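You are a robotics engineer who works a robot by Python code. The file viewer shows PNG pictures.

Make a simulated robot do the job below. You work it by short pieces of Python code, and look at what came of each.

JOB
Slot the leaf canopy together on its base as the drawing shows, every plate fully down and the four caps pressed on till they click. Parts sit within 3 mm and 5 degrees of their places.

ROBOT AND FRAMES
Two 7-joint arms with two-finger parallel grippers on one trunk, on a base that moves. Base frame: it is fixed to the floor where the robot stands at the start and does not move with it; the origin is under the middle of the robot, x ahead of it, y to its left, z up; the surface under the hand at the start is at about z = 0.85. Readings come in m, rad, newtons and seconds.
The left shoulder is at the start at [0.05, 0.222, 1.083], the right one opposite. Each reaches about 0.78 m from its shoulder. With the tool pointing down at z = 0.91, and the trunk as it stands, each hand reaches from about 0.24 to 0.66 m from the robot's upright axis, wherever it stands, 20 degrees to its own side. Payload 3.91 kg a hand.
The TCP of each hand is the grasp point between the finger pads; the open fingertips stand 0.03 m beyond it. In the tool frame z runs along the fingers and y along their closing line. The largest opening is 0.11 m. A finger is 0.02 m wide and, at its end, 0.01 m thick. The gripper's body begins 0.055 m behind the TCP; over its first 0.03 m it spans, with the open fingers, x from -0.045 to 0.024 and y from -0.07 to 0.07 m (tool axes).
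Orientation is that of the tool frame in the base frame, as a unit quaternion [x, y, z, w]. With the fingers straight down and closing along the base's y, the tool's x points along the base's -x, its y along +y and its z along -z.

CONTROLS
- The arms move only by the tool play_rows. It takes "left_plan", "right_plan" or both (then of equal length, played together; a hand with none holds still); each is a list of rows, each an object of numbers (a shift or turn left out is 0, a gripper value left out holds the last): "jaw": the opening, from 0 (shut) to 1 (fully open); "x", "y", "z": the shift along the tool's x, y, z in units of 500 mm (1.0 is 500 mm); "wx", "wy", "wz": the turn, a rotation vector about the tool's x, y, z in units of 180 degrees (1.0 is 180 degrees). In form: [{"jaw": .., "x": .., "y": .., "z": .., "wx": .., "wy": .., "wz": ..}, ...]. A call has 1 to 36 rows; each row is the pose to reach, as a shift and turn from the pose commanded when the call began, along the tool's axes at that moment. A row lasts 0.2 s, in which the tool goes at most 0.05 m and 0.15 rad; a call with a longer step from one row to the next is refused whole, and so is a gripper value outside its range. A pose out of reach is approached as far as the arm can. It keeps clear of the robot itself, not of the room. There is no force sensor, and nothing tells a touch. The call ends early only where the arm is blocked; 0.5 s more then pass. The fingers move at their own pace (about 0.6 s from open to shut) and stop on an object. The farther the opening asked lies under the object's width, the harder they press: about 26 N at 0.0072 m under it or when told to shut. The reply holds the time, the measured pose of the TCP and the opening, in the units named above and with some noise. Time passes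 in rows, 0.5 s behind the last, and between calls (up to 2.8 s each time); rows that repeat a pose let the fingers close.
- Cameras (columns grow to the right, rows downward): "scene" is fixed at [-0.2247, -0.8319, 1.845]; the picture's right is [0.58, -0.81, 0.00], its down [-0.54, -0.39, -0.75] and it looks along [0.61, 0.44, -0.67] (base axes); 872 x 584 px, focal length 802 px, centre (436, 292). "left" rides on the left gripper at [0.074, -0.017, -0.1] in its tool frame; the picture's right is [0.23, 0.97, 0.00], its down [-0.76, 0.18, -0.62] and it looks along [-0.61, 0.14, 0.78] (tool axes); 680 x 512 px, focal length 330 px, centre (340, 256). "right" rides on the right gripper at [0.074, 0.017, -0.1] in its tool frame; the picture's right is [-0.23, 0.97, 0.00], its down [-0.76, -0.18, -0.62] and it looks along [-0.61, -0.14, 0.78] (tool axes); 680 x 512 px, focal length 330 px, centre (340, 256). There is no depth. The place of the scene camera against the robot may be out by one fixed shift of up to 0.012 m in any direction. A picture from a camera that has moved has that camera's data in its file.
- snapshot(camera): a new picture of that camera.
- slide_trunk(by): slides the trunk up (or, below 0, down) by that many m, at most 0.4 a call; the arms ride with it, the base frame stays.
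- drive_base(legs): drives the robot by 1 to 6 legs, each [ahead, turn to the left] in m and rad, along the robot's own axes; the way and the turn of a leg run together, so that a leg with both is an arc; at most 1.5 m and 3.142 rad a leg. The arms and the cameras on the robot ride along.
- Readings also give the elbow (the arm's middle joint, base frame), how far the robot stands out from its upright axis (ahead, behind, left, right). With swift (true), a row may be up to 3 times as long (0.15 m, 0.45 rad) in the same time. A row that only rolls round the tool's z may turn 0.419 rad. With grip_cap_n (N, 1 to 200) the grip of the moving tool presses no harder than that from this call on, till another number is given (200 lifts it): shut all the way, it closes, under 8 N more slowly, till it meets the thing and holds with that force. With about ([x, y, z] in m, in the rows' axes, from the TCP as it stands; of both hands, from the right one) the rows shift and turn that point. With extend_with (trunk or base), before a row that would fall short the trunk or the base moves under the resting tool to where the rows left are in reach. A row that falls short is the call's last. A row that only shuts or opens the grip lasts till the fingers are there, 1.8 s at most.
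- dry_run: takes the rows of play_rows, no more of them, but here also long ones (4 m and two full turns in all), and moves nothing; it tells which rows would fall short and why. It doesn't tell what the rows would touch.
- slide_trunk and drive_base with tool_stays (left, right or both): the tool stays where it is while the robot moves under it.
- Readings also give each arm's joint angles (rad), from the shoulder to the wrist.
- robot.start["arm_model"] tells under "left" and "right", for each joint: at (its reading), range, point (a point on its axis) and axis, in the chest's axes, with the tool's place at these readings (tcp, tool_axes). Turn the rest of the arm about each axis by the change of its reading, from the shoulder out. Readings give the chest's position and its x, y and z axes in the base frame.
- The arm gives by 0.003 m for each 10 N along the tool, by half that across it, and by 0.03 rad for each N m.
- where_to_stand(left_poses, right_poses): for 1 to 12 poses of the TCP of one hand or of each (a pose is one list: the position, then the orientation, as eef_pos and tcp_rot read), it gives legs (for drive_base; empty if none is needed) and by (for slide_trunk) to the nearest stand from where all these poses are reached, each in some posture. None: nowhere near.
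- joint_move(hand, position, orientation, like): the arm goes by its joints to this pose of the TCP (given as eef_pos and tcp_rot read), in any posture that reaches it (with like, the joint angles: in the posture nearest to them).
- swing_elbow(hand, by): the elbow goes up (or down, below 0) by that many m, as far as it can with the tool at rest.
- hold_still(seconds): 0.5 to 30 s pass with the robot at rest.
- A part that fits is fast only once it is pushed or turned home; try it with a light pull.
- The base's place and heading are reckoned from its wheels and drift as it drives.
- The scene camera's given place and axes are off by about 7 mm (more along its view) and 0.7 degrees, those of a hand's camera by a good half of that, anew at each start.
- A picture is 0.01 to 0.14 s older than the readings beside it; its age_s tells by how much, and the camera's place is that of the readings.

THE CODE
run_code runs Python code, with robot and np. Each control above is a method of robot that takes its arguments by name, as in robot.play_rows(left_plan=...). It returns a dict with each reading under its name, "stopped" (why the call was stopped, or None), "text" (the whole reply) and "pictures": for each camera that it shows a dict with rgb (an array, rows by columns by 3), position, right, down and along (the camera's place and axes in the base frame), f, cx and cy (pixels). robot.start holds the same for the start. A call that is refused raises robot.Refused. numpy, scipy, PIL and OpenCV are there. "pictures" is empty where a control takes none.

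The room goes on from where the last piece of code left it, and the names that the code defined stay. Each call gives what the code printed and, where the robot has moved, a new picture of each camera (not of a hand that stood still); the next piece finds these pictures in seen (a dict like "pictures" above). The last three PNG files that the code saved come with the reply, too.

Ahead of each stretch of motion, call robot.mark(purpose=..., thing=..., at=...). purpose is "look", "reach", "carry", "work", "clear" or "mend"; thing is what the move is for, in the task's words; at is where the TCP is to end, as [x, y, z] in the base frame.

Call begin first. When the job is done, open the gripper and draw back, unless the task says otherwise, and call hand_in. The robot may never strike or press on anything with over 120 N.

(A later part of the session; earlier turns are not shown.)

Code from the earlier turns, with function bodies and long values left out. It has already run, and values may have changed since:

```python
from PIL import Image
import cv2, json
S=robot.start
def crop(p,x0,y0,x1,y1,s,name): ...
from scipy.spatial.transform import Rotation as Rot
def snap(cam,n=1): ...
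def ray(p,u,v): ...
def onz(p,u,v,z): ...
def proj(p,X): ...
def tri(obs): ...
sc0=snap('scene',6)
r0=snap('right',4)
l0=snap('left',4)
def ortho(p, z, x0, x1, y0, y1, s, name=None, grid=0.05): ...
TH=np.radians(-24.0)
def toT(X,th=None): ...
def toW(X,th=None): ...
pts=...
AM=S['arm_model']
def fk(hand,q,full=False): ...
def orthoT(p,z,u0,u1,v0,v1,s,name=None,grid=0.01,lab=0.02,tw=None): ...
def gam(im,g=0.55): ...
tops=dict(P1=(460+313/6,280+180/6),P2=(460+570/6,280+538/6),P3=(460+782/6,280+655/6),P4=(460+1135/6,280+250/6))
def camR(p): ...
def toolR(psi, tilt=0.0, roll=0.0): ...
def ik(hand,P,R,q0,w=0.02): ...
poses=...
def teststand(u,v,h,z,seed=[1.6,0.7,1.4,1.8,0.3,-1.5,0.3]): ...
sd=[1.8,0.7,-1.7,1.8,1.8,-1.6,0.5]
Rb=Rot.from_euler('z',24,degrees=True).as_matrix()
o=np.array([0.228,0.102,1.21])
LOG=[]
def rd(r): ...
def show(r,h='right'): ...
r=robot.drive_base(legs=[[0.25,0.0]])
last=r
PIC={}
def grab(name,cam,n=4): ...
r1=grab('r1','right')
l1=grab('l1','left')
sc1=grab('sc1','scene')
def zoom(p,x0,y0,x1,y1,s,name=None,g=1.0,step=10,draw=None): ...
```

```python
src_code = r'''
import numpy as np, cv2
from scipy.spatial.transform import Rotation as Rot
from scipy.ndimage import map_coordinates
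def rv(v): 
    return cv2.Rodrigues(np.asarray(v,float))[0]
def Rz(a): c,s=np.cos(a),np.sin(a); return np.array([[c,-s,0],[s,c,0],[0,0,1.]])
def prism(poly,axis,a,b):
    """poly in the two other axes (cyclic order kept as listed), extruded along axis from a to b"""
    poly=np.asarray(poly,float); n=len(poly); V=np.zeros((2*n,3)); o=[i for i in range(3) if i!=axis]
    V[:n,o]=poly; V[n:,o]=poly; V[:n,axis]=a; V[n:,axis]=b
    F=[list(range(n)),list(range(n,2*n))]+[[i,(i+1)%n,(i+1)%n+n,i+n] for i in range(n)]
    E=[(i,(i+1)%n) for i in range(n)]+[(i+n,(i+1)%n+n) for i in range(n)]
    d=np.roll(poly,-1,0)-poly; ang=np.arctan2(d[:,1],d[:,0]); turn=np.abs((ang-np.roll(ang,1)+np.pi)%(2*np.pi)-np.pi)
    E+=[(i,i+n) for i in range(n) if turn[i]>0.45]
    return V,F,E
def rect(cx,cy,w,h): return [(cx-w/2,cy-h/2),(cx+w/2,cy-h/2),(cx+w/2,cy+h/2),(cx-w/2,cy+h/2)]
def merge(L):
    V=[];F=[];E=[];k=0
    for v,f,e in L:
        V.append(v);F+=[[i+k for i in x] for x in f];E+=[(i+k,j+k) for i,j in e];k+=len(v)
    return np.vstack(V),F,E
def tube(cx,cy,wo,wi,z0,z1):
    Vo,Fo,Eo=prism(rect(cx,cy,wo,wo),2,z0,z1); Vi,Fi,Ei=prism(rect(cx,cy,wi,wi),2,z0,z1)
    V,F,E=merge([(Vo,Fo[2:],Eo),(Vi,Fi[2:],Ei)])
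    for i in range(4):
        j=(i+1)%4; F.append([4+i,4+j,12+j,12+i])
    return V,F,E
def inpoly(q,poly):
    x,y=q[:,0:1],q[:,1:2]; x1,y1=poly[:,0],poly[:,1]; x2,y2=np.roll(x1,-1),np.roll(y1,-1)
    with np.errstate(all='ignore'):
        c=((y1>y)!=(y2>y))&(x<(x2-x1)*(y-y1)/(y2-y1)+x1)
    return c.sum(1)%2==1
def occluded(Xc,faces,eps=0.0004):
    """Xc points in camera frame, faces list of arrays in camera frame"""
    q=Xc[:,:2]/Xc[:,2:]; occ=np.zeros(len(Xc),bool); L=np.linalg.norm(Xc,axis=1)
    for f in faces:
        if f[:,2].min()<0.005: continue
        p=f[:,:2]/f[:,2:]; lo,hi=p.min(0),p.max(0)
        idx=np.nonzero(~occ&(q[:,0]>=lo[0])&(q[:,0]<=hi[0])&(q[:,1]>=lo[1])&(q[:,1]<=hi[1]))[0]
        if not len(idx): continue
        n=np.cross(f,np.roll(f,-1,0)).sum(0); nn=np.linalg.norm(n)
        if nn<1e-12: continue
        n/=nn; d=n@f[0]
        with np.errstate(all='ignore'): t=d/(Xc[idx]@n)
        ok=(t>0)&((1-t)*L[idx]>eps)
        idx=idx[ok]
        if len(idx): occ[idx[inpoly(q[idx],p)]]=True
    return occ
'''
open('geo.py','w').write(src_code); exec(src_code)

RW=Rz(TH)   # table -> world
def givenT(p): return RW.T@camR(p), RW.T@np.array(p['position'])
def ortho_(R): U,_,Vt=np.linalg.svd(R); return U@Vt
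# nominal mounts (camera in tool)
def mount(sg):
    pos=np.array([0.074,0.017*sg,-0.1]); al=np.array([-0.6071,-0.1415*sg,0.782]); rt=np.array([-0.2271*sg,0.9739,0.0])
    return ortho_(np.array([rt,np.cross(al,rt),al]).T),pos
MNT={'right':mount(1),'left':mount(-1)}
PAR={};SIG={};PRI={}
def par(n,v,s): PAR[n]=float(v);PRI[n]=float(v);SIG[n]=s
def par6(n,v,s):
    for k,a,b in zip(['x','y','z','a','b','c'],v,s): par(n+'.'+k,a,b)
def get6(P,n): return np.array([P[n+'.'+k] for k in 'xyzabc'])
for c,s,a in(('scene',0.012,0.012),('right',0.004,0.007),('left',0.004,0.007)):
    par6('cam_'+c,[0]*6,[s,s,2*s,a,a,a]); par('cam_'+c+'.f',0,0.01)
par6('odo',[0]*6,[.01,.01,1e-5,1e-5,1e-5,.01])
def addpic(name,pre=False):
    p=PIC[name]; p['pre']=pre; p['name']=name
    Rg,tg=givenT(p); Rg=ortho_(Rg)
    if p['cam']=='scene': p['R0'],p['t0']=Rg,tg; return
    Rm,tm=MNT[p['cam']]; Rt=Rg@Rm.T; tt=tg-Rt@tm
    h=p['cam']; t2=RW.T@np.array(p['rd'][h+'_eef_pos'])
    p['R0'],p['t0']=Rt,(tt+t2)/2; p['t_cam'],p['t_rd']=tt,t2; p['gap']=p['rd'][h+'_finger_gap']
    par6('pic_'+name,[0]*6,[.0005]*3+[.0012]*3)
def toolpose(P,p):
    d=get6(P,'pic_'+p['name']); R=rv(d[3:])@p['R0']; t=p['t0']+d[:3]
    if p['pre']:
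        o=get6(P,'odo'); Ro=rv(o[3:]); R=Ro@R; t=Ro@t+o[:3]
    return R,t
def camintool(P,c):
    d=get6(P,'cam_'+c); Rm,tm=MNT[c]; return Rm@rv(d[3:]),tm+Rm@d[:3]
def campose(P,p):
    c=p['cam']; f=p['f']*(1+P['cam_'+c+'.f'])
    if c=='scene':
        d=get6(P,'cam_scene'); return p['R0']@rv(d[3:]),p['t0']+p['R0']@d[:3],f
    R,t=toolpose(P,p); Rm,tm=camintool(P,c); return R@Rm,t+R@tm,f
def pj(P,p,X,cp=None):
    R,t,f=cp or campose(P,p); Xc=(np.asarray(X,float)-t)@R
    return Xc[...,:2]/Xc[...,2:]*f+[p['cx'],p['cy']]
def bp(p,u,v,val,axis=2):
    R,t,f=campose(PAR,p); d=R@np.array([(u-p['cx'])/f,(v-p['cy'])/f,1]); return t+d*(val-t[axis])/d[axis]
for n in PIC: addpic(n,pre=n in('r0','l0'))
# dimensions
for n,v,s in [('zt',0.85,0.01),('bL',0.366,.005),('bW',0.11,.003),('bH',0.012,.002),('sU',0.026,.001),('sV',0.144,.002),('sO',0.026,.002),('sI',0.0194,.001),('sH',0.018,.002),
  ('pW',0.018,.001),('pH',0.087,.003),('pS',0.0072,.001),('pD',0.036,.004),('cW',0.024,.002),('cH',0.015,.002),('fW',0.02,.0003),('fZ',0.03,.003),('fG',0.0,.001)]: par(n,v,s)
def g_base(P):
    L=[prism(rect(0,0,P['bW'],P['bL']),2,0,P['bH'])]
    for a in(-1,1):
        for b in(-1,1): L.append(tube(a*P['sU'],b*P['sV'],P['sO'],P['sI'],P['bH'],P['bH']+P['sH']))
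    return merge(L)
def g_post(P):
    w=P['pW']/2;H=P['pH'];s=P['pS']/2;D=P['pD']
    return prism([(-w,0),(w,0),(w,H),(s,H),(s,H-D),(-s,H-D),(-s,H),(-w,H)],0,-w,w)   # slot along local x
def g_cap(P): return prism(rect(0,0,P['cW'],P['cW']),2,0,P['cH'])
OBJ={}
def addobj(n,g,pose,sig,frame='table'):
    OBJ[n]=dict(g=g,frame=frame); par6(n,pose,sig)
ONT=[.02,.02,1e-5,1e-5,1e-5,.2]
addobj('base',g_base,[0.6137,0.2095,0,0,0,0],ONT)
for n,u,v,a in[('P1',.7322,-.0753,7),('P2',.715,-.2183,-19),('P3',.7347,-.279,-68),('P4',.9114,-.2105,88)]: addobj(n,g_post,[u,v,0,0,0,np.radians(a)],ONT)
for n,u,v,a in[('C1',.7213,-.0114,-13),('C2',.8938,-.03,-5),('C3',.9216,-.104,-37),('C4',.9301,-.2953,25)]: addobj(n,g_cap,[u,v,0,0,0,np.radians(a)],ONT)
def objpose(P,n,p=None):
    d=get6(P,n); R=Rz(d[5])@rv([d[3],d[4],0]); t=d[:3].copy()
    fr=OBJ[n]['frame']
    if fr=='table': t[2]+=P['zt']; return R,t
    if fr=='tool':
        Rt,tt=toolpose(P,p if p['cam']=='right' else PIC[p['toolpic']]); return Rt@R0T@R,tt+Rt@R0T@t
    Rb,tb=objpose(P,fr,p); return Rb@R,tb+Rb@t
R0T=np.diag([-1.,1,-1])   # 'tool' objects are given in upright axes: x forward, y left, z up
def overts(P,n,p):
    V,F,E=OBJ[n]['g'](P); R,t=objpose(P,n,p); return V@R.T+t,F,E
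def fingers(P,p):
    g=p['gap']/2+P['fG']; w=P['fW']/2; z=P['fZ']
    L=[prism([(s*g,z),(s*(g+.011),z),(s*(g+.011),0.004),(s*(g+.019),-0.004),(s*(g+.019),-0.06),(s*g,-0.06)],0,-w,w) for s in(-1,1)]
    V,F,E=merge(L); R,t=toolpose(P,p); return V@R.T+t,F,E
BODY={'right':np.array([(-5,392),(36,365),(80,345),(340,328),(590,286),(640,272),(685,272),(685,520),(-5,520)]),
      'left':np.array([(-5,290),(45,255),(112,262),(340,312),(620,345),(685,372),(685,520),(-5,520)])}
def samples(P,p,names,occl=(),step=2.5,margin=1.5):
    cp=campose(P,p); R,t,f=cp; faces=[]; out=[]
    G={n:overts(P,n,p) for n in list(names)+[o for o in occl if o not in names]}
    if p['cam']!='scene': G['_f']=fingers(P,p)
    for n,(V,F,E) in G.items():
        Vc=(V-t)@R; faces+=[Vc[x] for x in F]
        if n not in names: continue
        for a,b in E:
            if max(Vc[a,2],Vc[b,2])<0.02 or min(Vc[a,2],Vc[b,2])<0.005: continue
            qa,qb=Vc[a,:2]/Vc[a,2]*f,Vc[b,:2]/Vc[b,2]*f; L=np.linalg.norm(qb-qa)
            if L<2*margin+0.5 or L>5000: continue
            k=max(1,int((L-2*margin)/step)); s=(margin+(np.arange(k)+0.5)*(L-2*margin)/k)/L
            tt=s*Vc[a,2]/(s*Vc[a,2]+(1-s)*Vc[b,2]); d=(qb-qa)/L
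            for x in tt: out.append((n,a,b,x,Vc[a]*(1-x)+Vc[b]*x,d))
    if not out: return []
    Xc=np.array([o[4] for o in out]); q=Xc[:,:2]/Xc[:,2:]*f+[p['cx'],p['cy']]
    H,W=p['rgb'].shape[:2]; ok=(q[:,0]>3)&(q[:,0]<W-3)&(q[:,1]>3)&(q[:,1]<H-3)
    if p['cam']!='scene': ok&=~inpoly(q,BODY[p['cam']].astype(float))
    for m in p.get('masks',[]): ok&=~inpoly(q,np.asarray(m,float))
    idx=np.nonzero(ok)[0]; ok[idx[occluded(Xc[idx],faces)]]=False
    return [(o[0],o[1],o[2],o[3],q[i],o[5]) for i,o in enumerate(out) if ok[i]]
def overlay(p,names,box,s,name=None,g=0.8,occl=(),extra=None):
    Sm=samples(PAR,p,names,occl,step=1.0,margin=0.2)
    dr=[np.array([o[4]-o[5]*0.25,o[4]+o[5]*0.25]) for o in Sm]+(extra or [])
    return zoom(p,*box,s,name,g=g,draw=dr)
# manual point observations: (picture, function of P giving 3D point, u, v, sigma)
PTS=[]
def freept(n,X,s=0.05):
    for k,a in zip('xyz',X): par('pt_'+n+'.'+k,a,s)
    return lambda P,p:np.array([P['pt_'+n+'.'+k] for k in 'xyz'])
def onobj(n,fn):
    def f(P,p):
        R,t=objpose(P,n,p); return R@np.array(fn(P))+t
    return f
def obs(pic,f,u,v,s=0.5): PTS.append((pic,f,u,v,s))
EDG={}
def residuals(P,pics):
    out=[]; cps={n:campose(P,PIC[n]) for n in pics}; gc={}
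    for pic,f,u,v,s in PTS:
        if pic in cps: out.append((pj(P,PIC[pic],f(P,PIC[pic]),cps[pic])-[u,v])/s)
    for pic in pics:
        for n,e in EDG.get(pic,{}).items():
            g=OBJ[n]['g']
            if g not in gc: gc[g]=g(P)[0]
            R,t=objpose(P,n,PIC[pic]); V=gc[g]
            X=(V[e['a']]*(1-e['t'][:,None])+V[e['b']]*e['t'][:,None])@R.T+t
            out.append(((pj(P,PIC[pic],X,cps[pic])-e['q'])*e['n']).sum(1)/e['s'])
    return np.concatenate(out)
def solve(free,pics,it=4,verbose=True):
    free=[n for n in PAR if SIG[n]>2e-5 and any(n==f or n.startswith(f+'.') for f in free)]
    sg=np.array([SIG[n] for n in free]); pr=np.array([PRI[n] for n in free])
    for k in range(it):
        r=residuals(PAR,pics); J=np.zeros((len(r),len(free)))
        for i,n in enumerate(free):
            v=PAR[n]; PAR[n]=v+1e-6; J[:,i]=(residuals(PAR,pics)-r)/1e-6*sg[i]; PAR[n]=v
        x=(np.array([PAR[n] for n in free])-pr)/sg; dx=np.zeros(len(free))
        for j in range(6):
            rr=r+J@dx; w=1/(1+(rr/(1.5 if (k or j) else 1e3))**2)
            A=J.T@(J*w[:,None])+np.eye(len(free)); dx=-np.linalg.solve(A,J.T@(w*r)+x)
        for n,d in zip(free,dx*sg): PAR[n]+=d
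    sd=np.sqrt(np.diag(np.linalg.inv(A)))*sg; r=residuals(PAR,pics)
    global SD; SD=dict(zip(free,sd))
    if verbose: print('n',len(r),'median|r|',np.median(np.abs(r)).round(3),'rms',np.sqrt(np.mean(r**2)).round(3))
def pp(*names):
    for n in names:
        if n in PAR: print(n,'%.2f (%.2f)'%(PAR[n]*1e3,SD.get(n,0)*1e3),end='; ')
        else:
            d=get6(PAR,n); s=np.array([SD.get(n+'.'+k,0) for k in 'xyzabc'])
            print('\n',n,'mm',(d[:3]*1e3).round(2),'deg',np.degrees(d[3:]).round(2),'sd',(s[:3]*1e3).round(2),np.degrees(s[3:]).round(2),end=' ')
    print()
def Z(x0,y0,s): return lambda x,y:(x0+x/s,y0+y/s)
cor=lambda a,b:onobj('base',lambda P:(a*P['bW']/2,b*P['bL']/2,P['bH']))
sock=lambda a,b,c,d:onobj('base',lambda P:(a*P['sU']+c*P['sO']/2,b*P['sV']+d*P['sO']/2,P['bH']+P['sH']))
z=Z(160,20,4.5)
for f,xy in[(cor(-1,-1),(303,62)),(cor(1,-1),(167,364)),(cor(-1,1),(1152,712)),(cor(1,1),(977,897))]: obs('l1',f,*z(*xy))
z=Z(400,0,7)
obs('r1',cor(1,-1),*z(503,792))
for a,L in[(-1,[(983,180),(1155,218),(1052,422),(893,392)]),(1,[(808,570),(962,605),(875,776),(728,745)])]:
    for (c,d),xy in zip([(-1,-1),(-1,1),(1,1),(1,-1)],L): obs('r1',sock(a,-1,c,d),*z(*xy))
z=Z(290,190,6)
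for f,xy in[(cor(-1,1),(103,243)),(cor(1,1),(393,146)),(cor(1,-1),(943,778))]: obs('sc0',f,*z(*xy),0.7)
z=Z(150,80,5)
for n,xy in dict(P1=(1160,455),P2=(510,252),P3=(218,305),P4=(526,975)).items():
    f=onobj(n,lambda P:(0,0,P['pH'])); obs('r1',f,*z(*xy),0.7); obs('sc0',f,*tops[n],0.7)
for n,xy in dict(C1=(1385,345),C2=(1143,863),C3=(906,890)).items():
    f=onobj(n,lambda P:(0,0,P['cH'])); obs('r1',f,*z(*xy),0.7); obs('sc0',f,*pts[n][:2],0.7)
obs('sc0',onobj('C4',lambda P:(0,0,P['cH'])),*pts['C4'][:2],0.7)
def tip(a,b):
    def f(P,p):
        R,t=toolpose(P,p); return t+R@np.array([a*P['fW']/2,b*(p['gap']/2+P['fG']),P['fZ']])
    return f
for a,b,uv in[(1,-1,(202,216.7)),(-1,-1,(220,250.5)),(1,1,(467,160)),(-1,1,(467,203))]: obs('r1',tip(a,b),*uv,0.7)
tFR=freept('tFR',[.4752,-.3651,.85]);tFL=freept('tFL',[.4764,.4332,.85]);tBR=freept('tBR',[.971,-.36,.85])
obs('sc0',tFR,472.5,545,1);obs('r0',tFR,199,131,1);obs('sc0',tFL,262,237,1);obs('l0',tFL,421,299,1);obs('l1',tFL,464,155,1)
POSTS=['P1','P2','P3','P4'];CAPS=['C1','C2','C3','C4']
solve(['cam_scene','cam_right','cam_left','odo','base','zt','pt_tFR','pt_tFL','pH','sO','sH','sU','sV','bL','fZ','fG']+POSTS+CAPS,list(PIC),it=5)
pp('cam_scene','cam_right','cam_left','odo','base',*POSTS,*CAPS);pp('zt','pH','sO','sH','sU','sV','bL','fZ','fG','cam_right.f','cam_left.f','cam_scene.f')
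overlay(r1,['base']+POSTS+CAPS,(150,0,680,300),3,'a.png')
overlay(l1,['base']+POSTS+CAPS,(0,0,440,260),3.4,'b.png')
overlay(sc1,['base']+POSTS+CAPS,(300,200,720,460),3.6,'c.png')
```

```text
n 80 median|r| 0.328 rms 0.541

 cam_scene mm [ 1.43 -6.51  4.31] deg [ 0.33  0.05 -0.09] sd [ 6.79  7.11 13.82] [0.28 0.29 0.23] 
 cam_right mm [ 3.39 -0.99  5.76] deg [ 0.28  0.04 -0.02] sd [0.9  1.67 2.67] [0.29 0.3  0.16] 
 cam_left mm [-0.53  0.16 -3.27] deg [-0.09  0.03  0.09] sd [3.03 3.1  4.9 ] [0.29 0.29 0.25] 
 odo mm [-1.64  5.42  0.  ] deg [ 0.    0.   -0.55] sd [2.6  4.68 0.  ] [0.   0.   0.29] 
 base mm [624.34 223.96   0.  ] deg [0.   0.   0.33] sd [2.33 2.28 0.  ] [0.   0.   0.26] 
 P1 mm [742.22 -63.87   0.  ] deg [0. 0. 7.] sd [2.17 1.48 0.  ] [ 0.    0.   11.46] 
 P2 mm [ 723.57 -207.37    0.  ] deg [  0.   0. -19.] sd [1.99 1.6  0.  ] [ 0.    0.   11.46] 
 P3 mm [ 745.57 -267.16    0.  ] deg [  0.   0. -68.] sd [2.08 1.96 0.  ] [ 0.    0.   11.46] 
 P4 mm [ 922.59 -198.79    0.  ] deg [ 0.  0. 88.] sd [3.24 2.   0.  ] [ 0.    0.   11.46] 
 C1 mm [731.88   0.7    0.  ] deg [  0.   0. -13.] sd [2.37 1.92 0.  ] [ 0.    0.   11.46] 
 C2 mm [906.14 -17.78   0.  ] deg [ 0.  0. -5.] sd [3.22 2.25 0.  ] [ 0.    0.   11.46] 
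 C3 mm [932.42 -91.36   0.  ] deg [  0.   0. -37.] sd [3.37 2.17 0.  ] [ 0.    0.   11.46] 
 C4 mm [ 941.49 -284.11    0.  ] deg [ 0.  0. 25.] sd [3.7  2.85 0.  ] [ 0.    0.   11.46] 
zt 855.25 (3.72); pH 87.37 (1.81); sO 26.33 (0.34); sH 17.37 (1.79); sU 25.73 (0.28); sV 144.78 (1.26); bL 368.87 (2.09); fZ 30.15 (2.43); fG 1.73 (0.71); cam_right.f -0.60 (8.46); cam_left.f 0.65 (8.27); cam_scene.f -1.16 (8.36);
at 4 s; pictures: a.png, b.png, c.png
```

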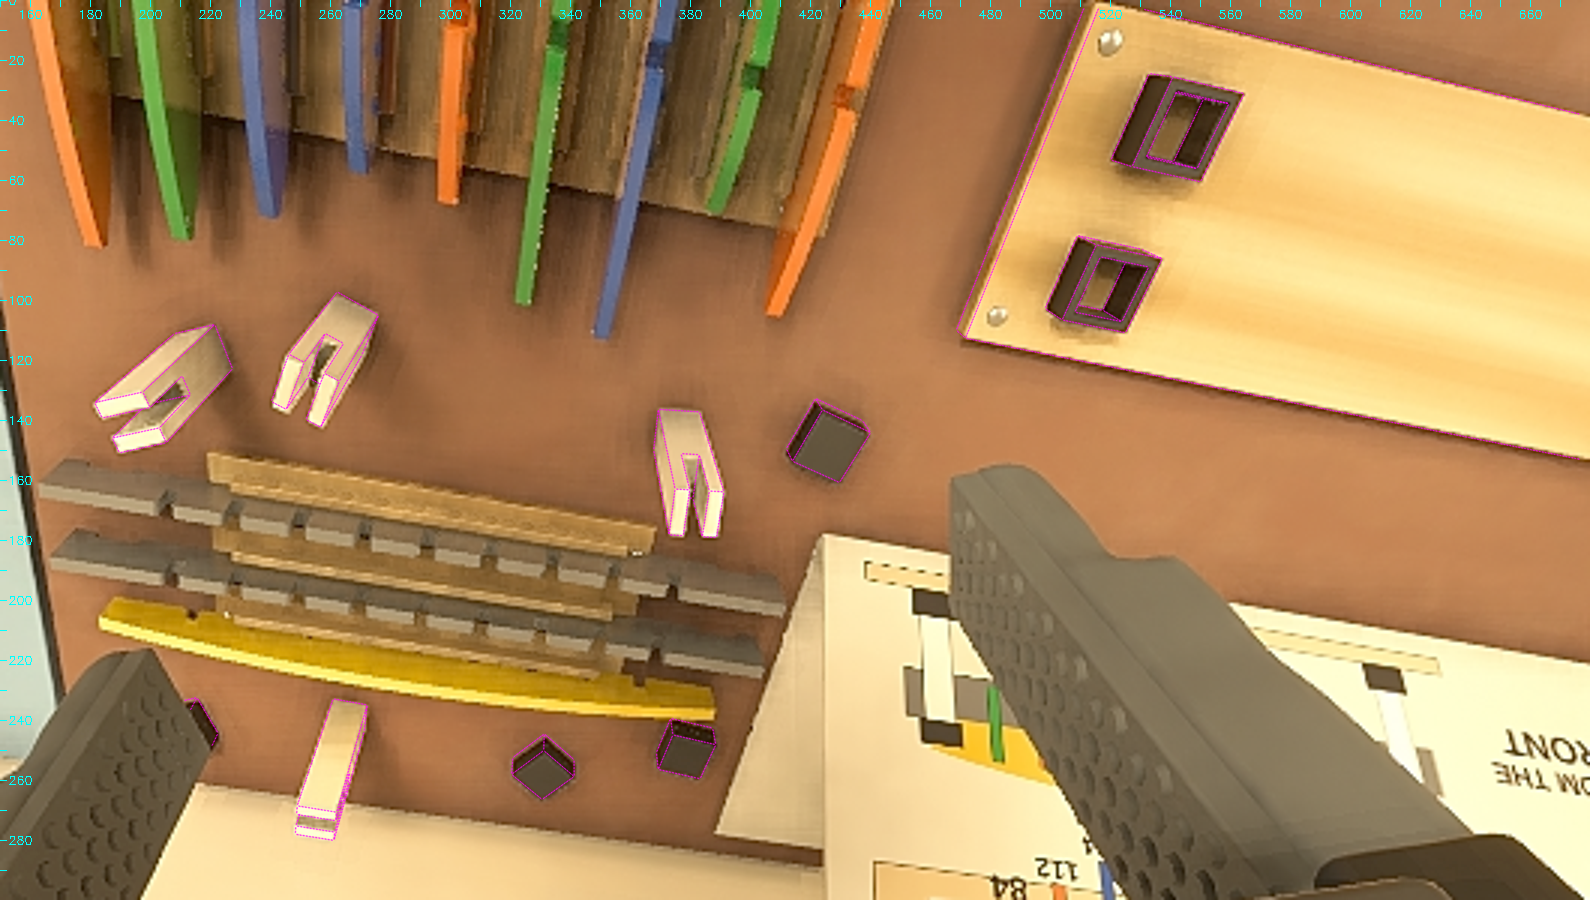

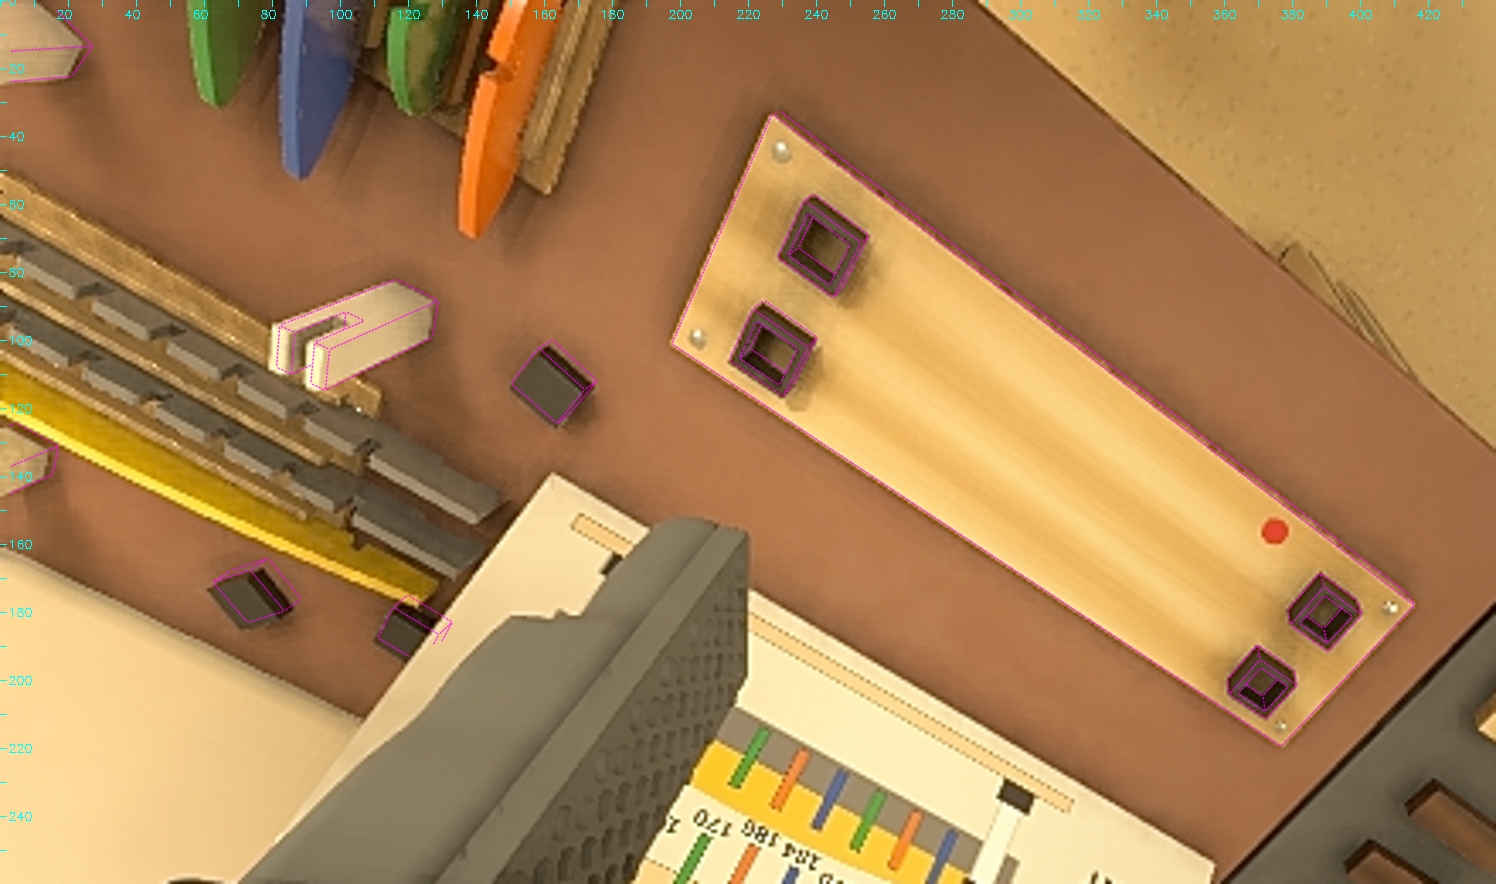

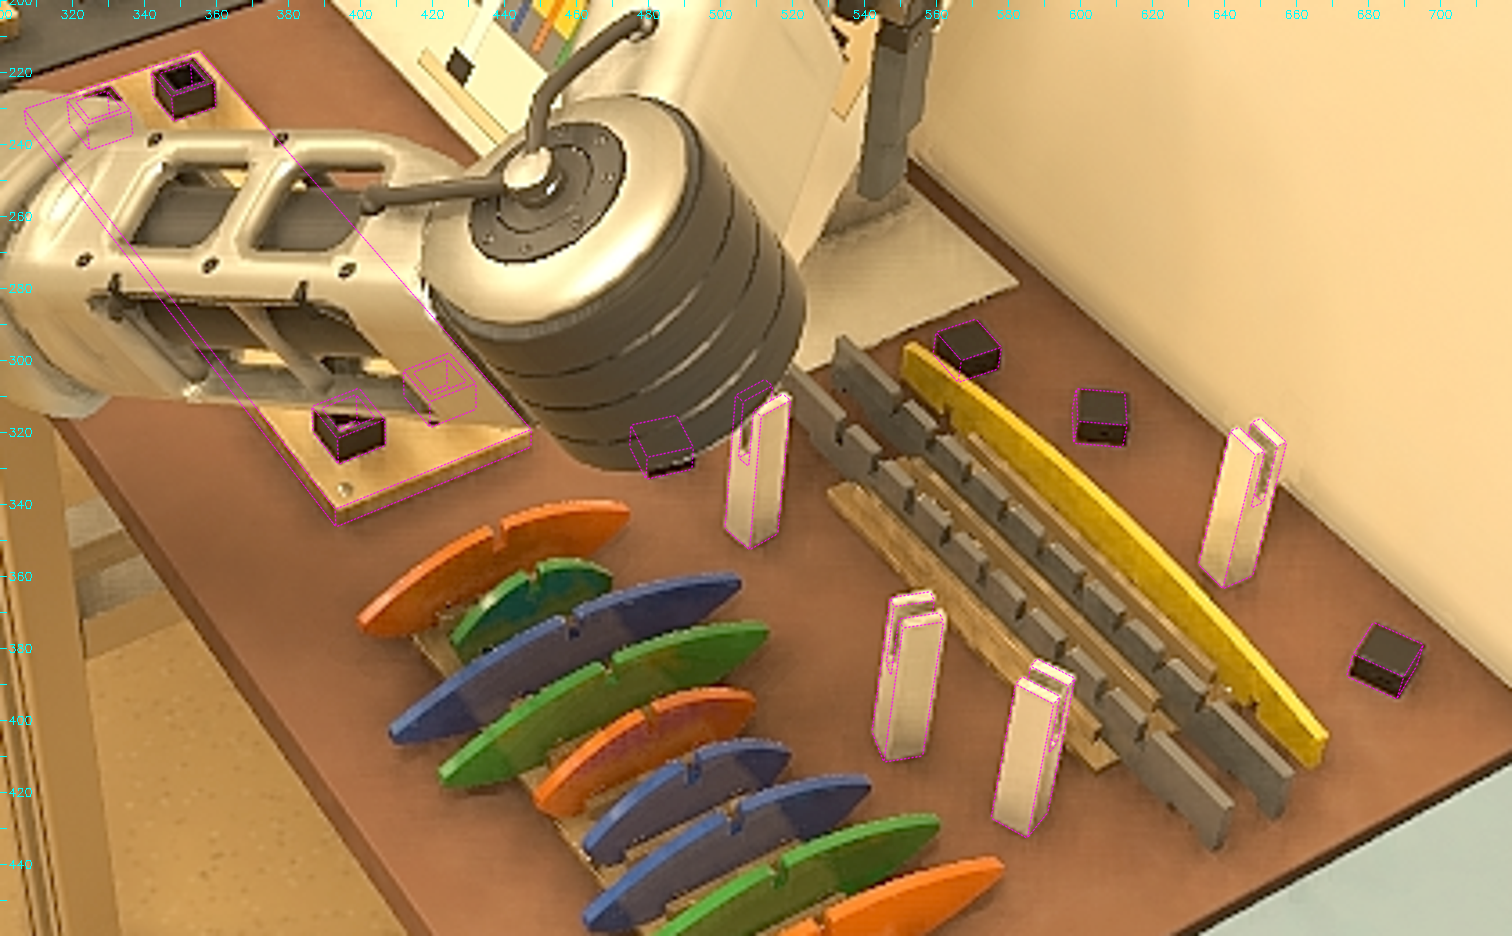

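```python
from scipy.spatial import cKDTree
def detect(pic,names,R=2.0,occl=None,thr=7,sig=0.6,step=2.5,sep=2.2):
    p=PIC[pic]; occl=occl if occl is not None else p.get('present',[])
    Sm=samples(PAR,p,names,occl,step=step); EDG.setdefault(pic,{})
    for n in names: EDG[pic].pop(n,None)
    if not Sm: return 0
    Dn=samples(PAR,p,list(dict.fromkeys(list(names)+list(occl))),(),step=1.0,margin=0.2)
    dq=np.array([o[4] for o in Dn]); tree=cKDTree(dq)
    q=np.array([o[4] for o in Sm]); d=np.array([o[5] for o in Sm]); nr=np.stack([-d[:,1],d[:,0]],1)
    img=p['rgb'].astype(float); img=255*(img/255)**p.get('gamma',1.0)
    ss=np.arange(-R-1.5,R+1.51,0.25); prof=0
    for tt in(-1,0,1):
        X=q[:,None,:]+ss[None,:,None]*nr[:,None,:]+tt*d[:,None,:]-0.5
        prof=prof+np.stack([map_coordinates(img[...,c],[X[...,1],X[...,0]],order=1,mode='nearest') for c in range(3)],-1)/3
    g=np.linalg.norm(prof[:,4:]-prof[:,:-4],axis=2)/np.sqrt(3); s2=ss[2:-2]; res={}
    for i,o in enumerate(Sm):
        bad=False
        for j in tree.query_ball_point(q[i],sep):
            e=Dn[j]
            if (e[0],e[1],e[2])!=(o[0],o[1],o[2]) and abs((dq[j]-q[i])@nr[i])>0.35 and abs((dq[j]-q[i])@d[i])<1.2: bad=True;break
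        if bad: continue
        gi=g[i]; k=[k for k in range(3,len(gi)-3) if gi[k]>=gi[k-1] and gi[k]>gi[k+1] and gi[k]>thr and abs(s2[k])<=R]
        if not k: continue
        k=max(k,key=lambda k:gi[k]*np.exp(-(s2[k]/R)**2))
        if gi[k]<0.45*gi.max(): continue
        w=np.clip(gi[k-3:k+4]-0.5*gi[k],0,None); s=(w*s2[k-3:k+4]).sum()/w.sum()
        res.setdefault(o[0],[]).append((o[1],o[2],o[3],q[i]+s*nr[i],nr[i],sig*np.sqrt(1+(15/gi[k])**2)))
    for n,L in res.items():
        EDG[pic][n]=dict(zip(['a','b','t','q','n','s'],[np.array(x) for x in zip(*L)]))
    return {n:len(L) for n,L in res.items()}
PIC['sc0']['masks']=[[(355,245),(420,245),(440,340),(450,430),(380,520),(300,520)]]
PIC['sc1']['masks']=[[(290,225),(420,232),(470,200),(530,200),(526,300),(490,333),(420,320),(290,318)]]
DIM=['zt','bL','bW','bH','sU','sV','sO','sI','sH','pW','pH','pS','pD','cW','cH','fZ','fG']
CAL=['cam_scene','cam_right','cam_left','odo','pt_tFR','pt_tFL']
for it in range(3):
    for n in('r1','l1','sc0','sc1','l0'):
        c=detect(n,['base']+POSTS+CAPS,R=[2.5,1.8,1.5][it],sig=0.6 if n[0]!='s' else 1.0)
    solve(CAL+DIM+['base']+POSTS+CAPS+['pic_r1','pic_l1','pic_l0','pic_r0'],list(PIC),it=2)
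pp('cam_scene','cam_right','cam_left','odo','base',*POSTS,*CAPS);pp(*DIM,'cam_right.f','cam_left.f','cam_scene.f')
# left parking pose: camera on top, fingers level
def parkR(az,el):
    z=np.array([np.cos(el)*np.cos(az),np.cos(el)*np.sin(az),np.sin(el)]); y=np.cross(z,[0,0,1.]); y/=np.linalg.norm(y); return np.array([np.cross(y,z),y,z]).T
Rp=parkR(np.radians(-63),np.radians(-4)); Pp=np.array([0.545,0.51,1.0])
Rm,tm=camintool(PAR,'left'); cp=(Rp@Rm,Pp+Rp@tm,329.9); print('cam',cp[1],'axis az',np.degrees(np.arctan2(cp[0][1,2],cp[0][0,2])))
for u in(.598,.65):
    for v in(.369,.224,.08):
        print(u,v,[pj(PAR,l1,[u,v,z],cp).round(0) for z in(.885,.95,1.0)])
def chest():
    r=LOG[-1]; return RW.T@np.array(r['chest axes']).T, RW.T@np.array(r['chest position'])
Rc,oc=chest()
for sdl in ([1.4,0.6,1.5,1.2,0,1.5,0],[1.4,0.6,1.5,1.2,-1,1.5,-1],AM['left']['at'],[1.2,.8,1,1,-2.5,1.5,-1]):
    q,e,er,el,m=ik('left',Rc.T@(Pp-oc),Rc.T@Rp,np.array(sdl,float));print(q.round(2),round(e,4),round(er,3),oc+Rc@el,m)
```

```text
n 1751 median|r| 0.142 rms 0.687
n 1865 median|r| 0.133 rms 0.375
n 1894 median|r| 0.132 rms 0.323

 cam_scene mm [-1.93 -8.78  3.68] deg [ 0.18  0.14 -0.23] sd [ 3.55  3.07 10.74] [0.1  0.16 0.12] 
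 cam_right mm [ 3.95 -0.62  6.06] deg [ 0.48 -0.13 -0.12] sd [0.43 1.46 2.34] [0.11 0.14 0.12] 
 cam_left mm [-5.45  1.57  1.61] deg [0.4  0.39 0.35] sd [2.05 2.08 2.88] [0.12 0.15 0.15] 
 odo mm [ 3.18 -1.39  0.  ] deg [ 0.    0.   -0.31] sd [1.85 1.86 0.  ] [0.   0.   0.13] 
 base mm [622.72 221.68   0.  ] deg [0.   0.   0.46] sd [1.53 2.07 0.  ] [0.   0.   0.16] 
 P1 mm [740.04 -65.03   0.  ] deg [0.   0.   7.69] sd [1.4  0.79 0.  ] [0.  0.  0.8] 
 P2 mm [ 722.48 -208.35    0.  ] deg [  0.     0.   -12.83] sd [1.37 0.82 0.  ] [0.   0.   0.79] 
 P3 mm [ 743.81 -268.11    0.  ] deg [  0.     0.   -65.79] sd [1.46 1.08 0.  ] [0.   0.   0.67] 
 P4 mm [ 919.87 -199.98    0.  ] deg [ 0.    0.   89.42] sd [2.17 1.09 0.  ] [0.   0.   1.49] 
 C1 mm [731.55  -0.35   0.  ] deg [  0.     0.   -12.48] sd [1.44 1.05 0.  ] [0.   0.   1.35] 
 C2 mm [904.53 -19.05   0.  ] deg [ 0.    0.   -7.96] sd [2.11 1.22 0.  ] [0.   0.   2.33] 
 C3 mm [932.33 -92.2    0.  ] deg [  0.     0.   -38.45] sd [2.23 1.1  0.  ] [0.   0.   1.91] 
 C4 mm [ 940.91 -284.57    0.  ] deg [ 0.    0.   24.67] sd [2.36 1.45 0.  ] [0.   0.   2.93] 
zt 856.43 (3.57); bL 368.73 (2.08); bW 109.19 (0.62); bH 9.97 (0.24); sU 25.89 (0.16); sV 143.62 (0.83); sO 26.29 (0.19); sI 19.14 (0.24); sH 18.01 (0.30); pW 17.96 (0.13); pH 87.80 (0.57); pS 6.51 (0.18); pD 30.83 (0.93); cW 24.26 (0.26); cH 13.71 (0.34); fZ 30.44 (2.34); fG 1.93 (0.71); cam_right.f -3.63 (3.71); cam_left.f -3.06 (3.65); cam_scene.f 0.07 (6.55); 
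cam [0.5215 0.6041 1.0774] axis az -74.1870105488445
0.598 0.369 [array([335., 237.]), array([353., 177.]), array([370., 116.])]
0.598 0.224 [array([388., 183.]), array([406., 133.]), array([423.,  87.])]
0.598 0.08 [array([419., 150.]), array([436., 109.]), array([451.,  71.])]
0.65 0.369 [array([290., 213.]), array([299., 152.]), array([309.,  90.])]
0.65 0.224 [array([352., 166.]), array([366., 116.]), array([379.,  70.])]
0.65 0.08 [array([390., 138.]), array([404.,  96.]), array([416.,  58.])]
[ 0.52  0.98 -0.62  1.36 -0.54  1.36 -1.68] 0.0 0.0 [0.1889 0.5873 1.0575] 0.6486981445504396
[ 0.53  0.99 -0.65  1.36 -0.52  1.35 -1.69] 0.0 0.0 [0.1888 0.589  1.0605] 0.6552918205667508
[ 0.62  1.04 -0.82  1.36 -0.42  1.32 -1.76] 0.0 0.0 [0.1897 0.5977 1.0779] 0.6886472456116459
[ 0.53  0.99 -0.65  1.36 -0.52  1.35 -1.69] 0.0 0.0 [0.1888 0.5889 1.0603] 0.6548925977081463
at 4 s; pictures: none, as the robot has not moved
```

```python
Rp=parkR(np.radians(-66),np.radians(-4)); Pp=np.array([0.545,0.51,1.0])
qL,e,er,el,m=ik('left',Rc.T@(Pp-oc),Rc.T@Rp,np.array([0.62,1.04,-0.82,1.36,-0.42,1.32,-1.76]))
def jpath(h,q0,q1):
    for s in np.linspace(0,1,7):
        T,A,js=fk(h,q0*(1-s)+q1*s,True); print('  tcp',(oc+Rc@T).round(3),'z',(Rc@A[:,2]).round(2),'wrist',(oc+Rc@js[5]).round(2),'elbow',(oc+Rc@js[3]).round(2))
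jpath('left',np.array(last['left_joint angles']),qL)
zt=PAR['zt']
Ph=np.array([PAR['P1.x'],PAR['P1.y'],zt+0.088+0.03+0.03]); Rh=toolR(np.degrees(PAR['P1.c']))
qR,e,er,el,m=ik('right',Rc.T@(Ph-oc),Rc.T@Rh,np.array([1.22,1.32,-1.4,1.89,1.43,-1.44,0.87]));print(qR,e)
jpath('right',np.array(last['right_joint angles']),qR)
```

```text
tcp [0.502 0.187 1.323] z [-0. -0. -1.] wrist [0.5  0.19 1.51] elbow [0.4  0.43 1.39]
  tcp [0.533 0.225 1.3  ] z [-0.19 -0.36 -0.92] wrist [0.57 0.29 1.47] elbow [0.41 0.49 1.33]
  tcp [0.563 0.271 1.265] z [-0.27 -0.66 -0.71] wrist [0.61 0.4  1.4 ] elbow [0.4  0.53 1.25]
  tcp [0.585 0.325 1.215] z [-0.22 -0.87 -0.45] wrist [0.63 0.49 1.3 ] elbow [0.37 0.56 1.19]
  tcp [0.594 0.385 1.151] z [-0.06 -0.97 -0.22] wrist [0.61 0.57 1.19] elbow [0.32 0.58 1.13]
  tcp [0.581 0.448 1.076] z [ 0.17 -0.98 -0.08] wrist [0.55 0.63 1.09] elbow [0.26 0.6  1.1 ]
  tcp [0.545 0.51  1.   ] z [ 0.41 -0.91 -0.07] wrist [0.47 0.68 1.01] elbow [0.2  0.6  1.08]
[ 1.5169  1.3011 -1.5341  1.9092  1.5511 -1.5594  0.884 ] 4.624771348857736e-06
  tcp [ 0.673 -0.127  1.194] z [-0. -0. -1.] wrist [ 0.67 -0.13  1.38] elbow [ 0.48 -0.33  1.32]
  tcp [ 0.685 -0.152  1.158] z [-0.01  0.07 -1.  ] wrist [ 0.69 -0.16  1.35] elbow [ 0.47 -0.35  1.28]
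  tcp [ 0.696 -0.157  1.117] z [-0.03  0.12 -0.99] wrist [ 0.7  -0.18  1.31] elbow [ 0.48 -0.35  1.25]
  tcp [ 0.707 -0.144  1.078] z [-0.05  0.15 -0.99] wrist [ 0.72 -0.17  1.27] elbow [ 0.49 -0.35  1.22]
  tcp [ 0.717 -0.119  1.044] z [-0.06  0.14 -0.99] wrist [ 0.73 -0.15  1.23] elbow [ 0.52 -0.34  1.2 ]
  tcp [ 0.728 -0.089  1.02 ] z [-0.05  0.09 -0.99] wrist [ 0.74 -0.11  1.21] elbow [ 0.55 -0.32  1.19]
  tcp [ 0.74  -0.065  1.004] z [ 0.  0. -1.] wrist [ 0.74 -0.07  1.19] elbow [ 0.57 -0.3   1.2 ]
at 4 s; pictures: none, as the robot has not moved
```

```python
CMD={}
def quatW(R): return [float(x) for x in Rot.from_matrix(RW@R).as_quat()]
def W(P): return [float(x) for x in RW@np.asarray(P)]
def meas(r,h='right'): return RW.T@Rot.from_quat(r[h+'_tcp_rot']).as_matrix(),RW.T@np.array(r[h+'_eef_pos'])
def report(r,h='right'):
    R,P=meas(r,h); Rc_,Pc_=CMD[h]
    print('t',r['clock'],'stop',r['stopped'],h,'cmd',(Pc_*1e3).round(1),'err mm',((P-Pc_)*1e3).round(1),'rot mrad',(Rot.from_matrix(R@Rc_.T).as_rotvec()*1e3).round(1),'gap',r[h+'_finger_gap'],'q',r[h+'_joint angles'],'elb',toT(np.array(r[h+'_elbow'])).round(2),'chest z',r['chest position'][2])
robot.mark(purpose='clear',thing='left hand out of the way of the base',at=W(Pp))
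r=robot.joint_move(hand='left',position=W(Pp),orientation=quatW(Rp),like=[float(x) for x in qL]); rd(r); CMD['left']=(Rp,Pp); report(r,'left')
robot.mark(purpose='reach',thing='post',at=W(Ph))
r=robot.joint_move(hand='right',position=W(Ph),orientation=quatW(Rh),like=[float(x) for x in qR]); rd(r); CMD['right']=(Rh,Ph); report(r); report(r,'left')
print(r['text'])
def take(name,cam,n=4,present=None):
    p=grab(name,cam,n); addpic(name); p['present']=list(present if present is not None else PRESENT)
    if cam!='scene':
        p['cmd']=CMD[cam]
        print(name,'cam-derived minus cmd',((p['t_cam']-CMD[cam][1])*1e3).round(1),'rot',(Rot.from_matrix(p['R0']@CMD[cam][0].T).as_rotvec()*1e3).round(1))
    return p
PRESENT=['base']+POSTS+CAPS
r2=take('r2','right');l2=take('l2','left');sc2=take('sc2','scene')
overlay(r2,PRESENT,(150,0,680,330),2.8,'a.png')
overlay(l2,PRESENT,(220,40,520,290),4.5,'b.png')
```

```text
t 7.2 stop None left cmd [ 545.  510. 1000.] err mm [ 0.6  0.  -0.5] rot mrad [-0.1  3.1  3.1] gap 0.1099 q [0.712, 1.028, -0.92, 1.297, -0.389, 1.381, -1.782] elb [0.2  0.6  1.08] chest z 1.2019
t 10.5 stop None right cmd [ 740.   -65.  1004.4] err mm [-0.2  0.9 -0.1] rot mrad [-1.4 -2.5 -2.2] gap 0.1103 q [1.419, 1.293, -1.429, 1.904, 1.529, -1.58, 0.887] elb [ 0.57 -0.3   1.19] chest z 1.2045
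t 10.5 stop None left cmd [ 545.  510. 1000.] err mm [ 0.5 -0.6 -0.8] rot mrad [-0.1  3.3 -0.9] gap 0.1099 q [0.691, 1.018, -0.888, 1.293, -0.41, 1.388, -1.775] elb [0.2  0.6  1.08] chest z 1.2045
clock: 10.5
left_eef_pos: [0.7055, 0.2435, 0.9992]
left_tcp_rot: [0.518, -0.517, 0.481, 0.483]
left_finger_gap: 0.1099
left_joint angles: [0.691, 1.018, -0.888, 1.293, -0.41, 1.388, -1.775]
left_elbow: [0.4276, 0.4639, 1.0841]
right_eef_pos: [0.6498, -0.3595, 1.0043]
right_tcp_rot: [0.143, 0.99, -0.001, 0.001]
right_finger_gap: 0.1103
right_joint angles: [1.419, 1.293, -1.429, 1.904, 1.529, -1.58, 0.887]
right_elbow: [0.3988, -0.5037, 1.1897]
trunk travel left (down, up): [-0.445, 0.037]
robot x, y, heading: [0.2546, -0.0052, -0.005]
stands out: [0.519, 0.293, 0.535, 0.566]
chest position: [0.2547, -0.0011, 1.2045]
chest axes: [[1.0, -0.0086, 0.0], [0.0086, 1.0, 0.0], [0.0, 0.0, 1.0]]
r2 cam-derived minus cmd [-0.4 -0.4 -0.6] rot [ 0.1 -1.  -2.2]
l2 cam-derived minus cmd [ 0.6 -0.5 -0.4] rot [-1.   2.7 -0.3]
at 10 s; pictures: scene, right, left, a.png, b.png
```

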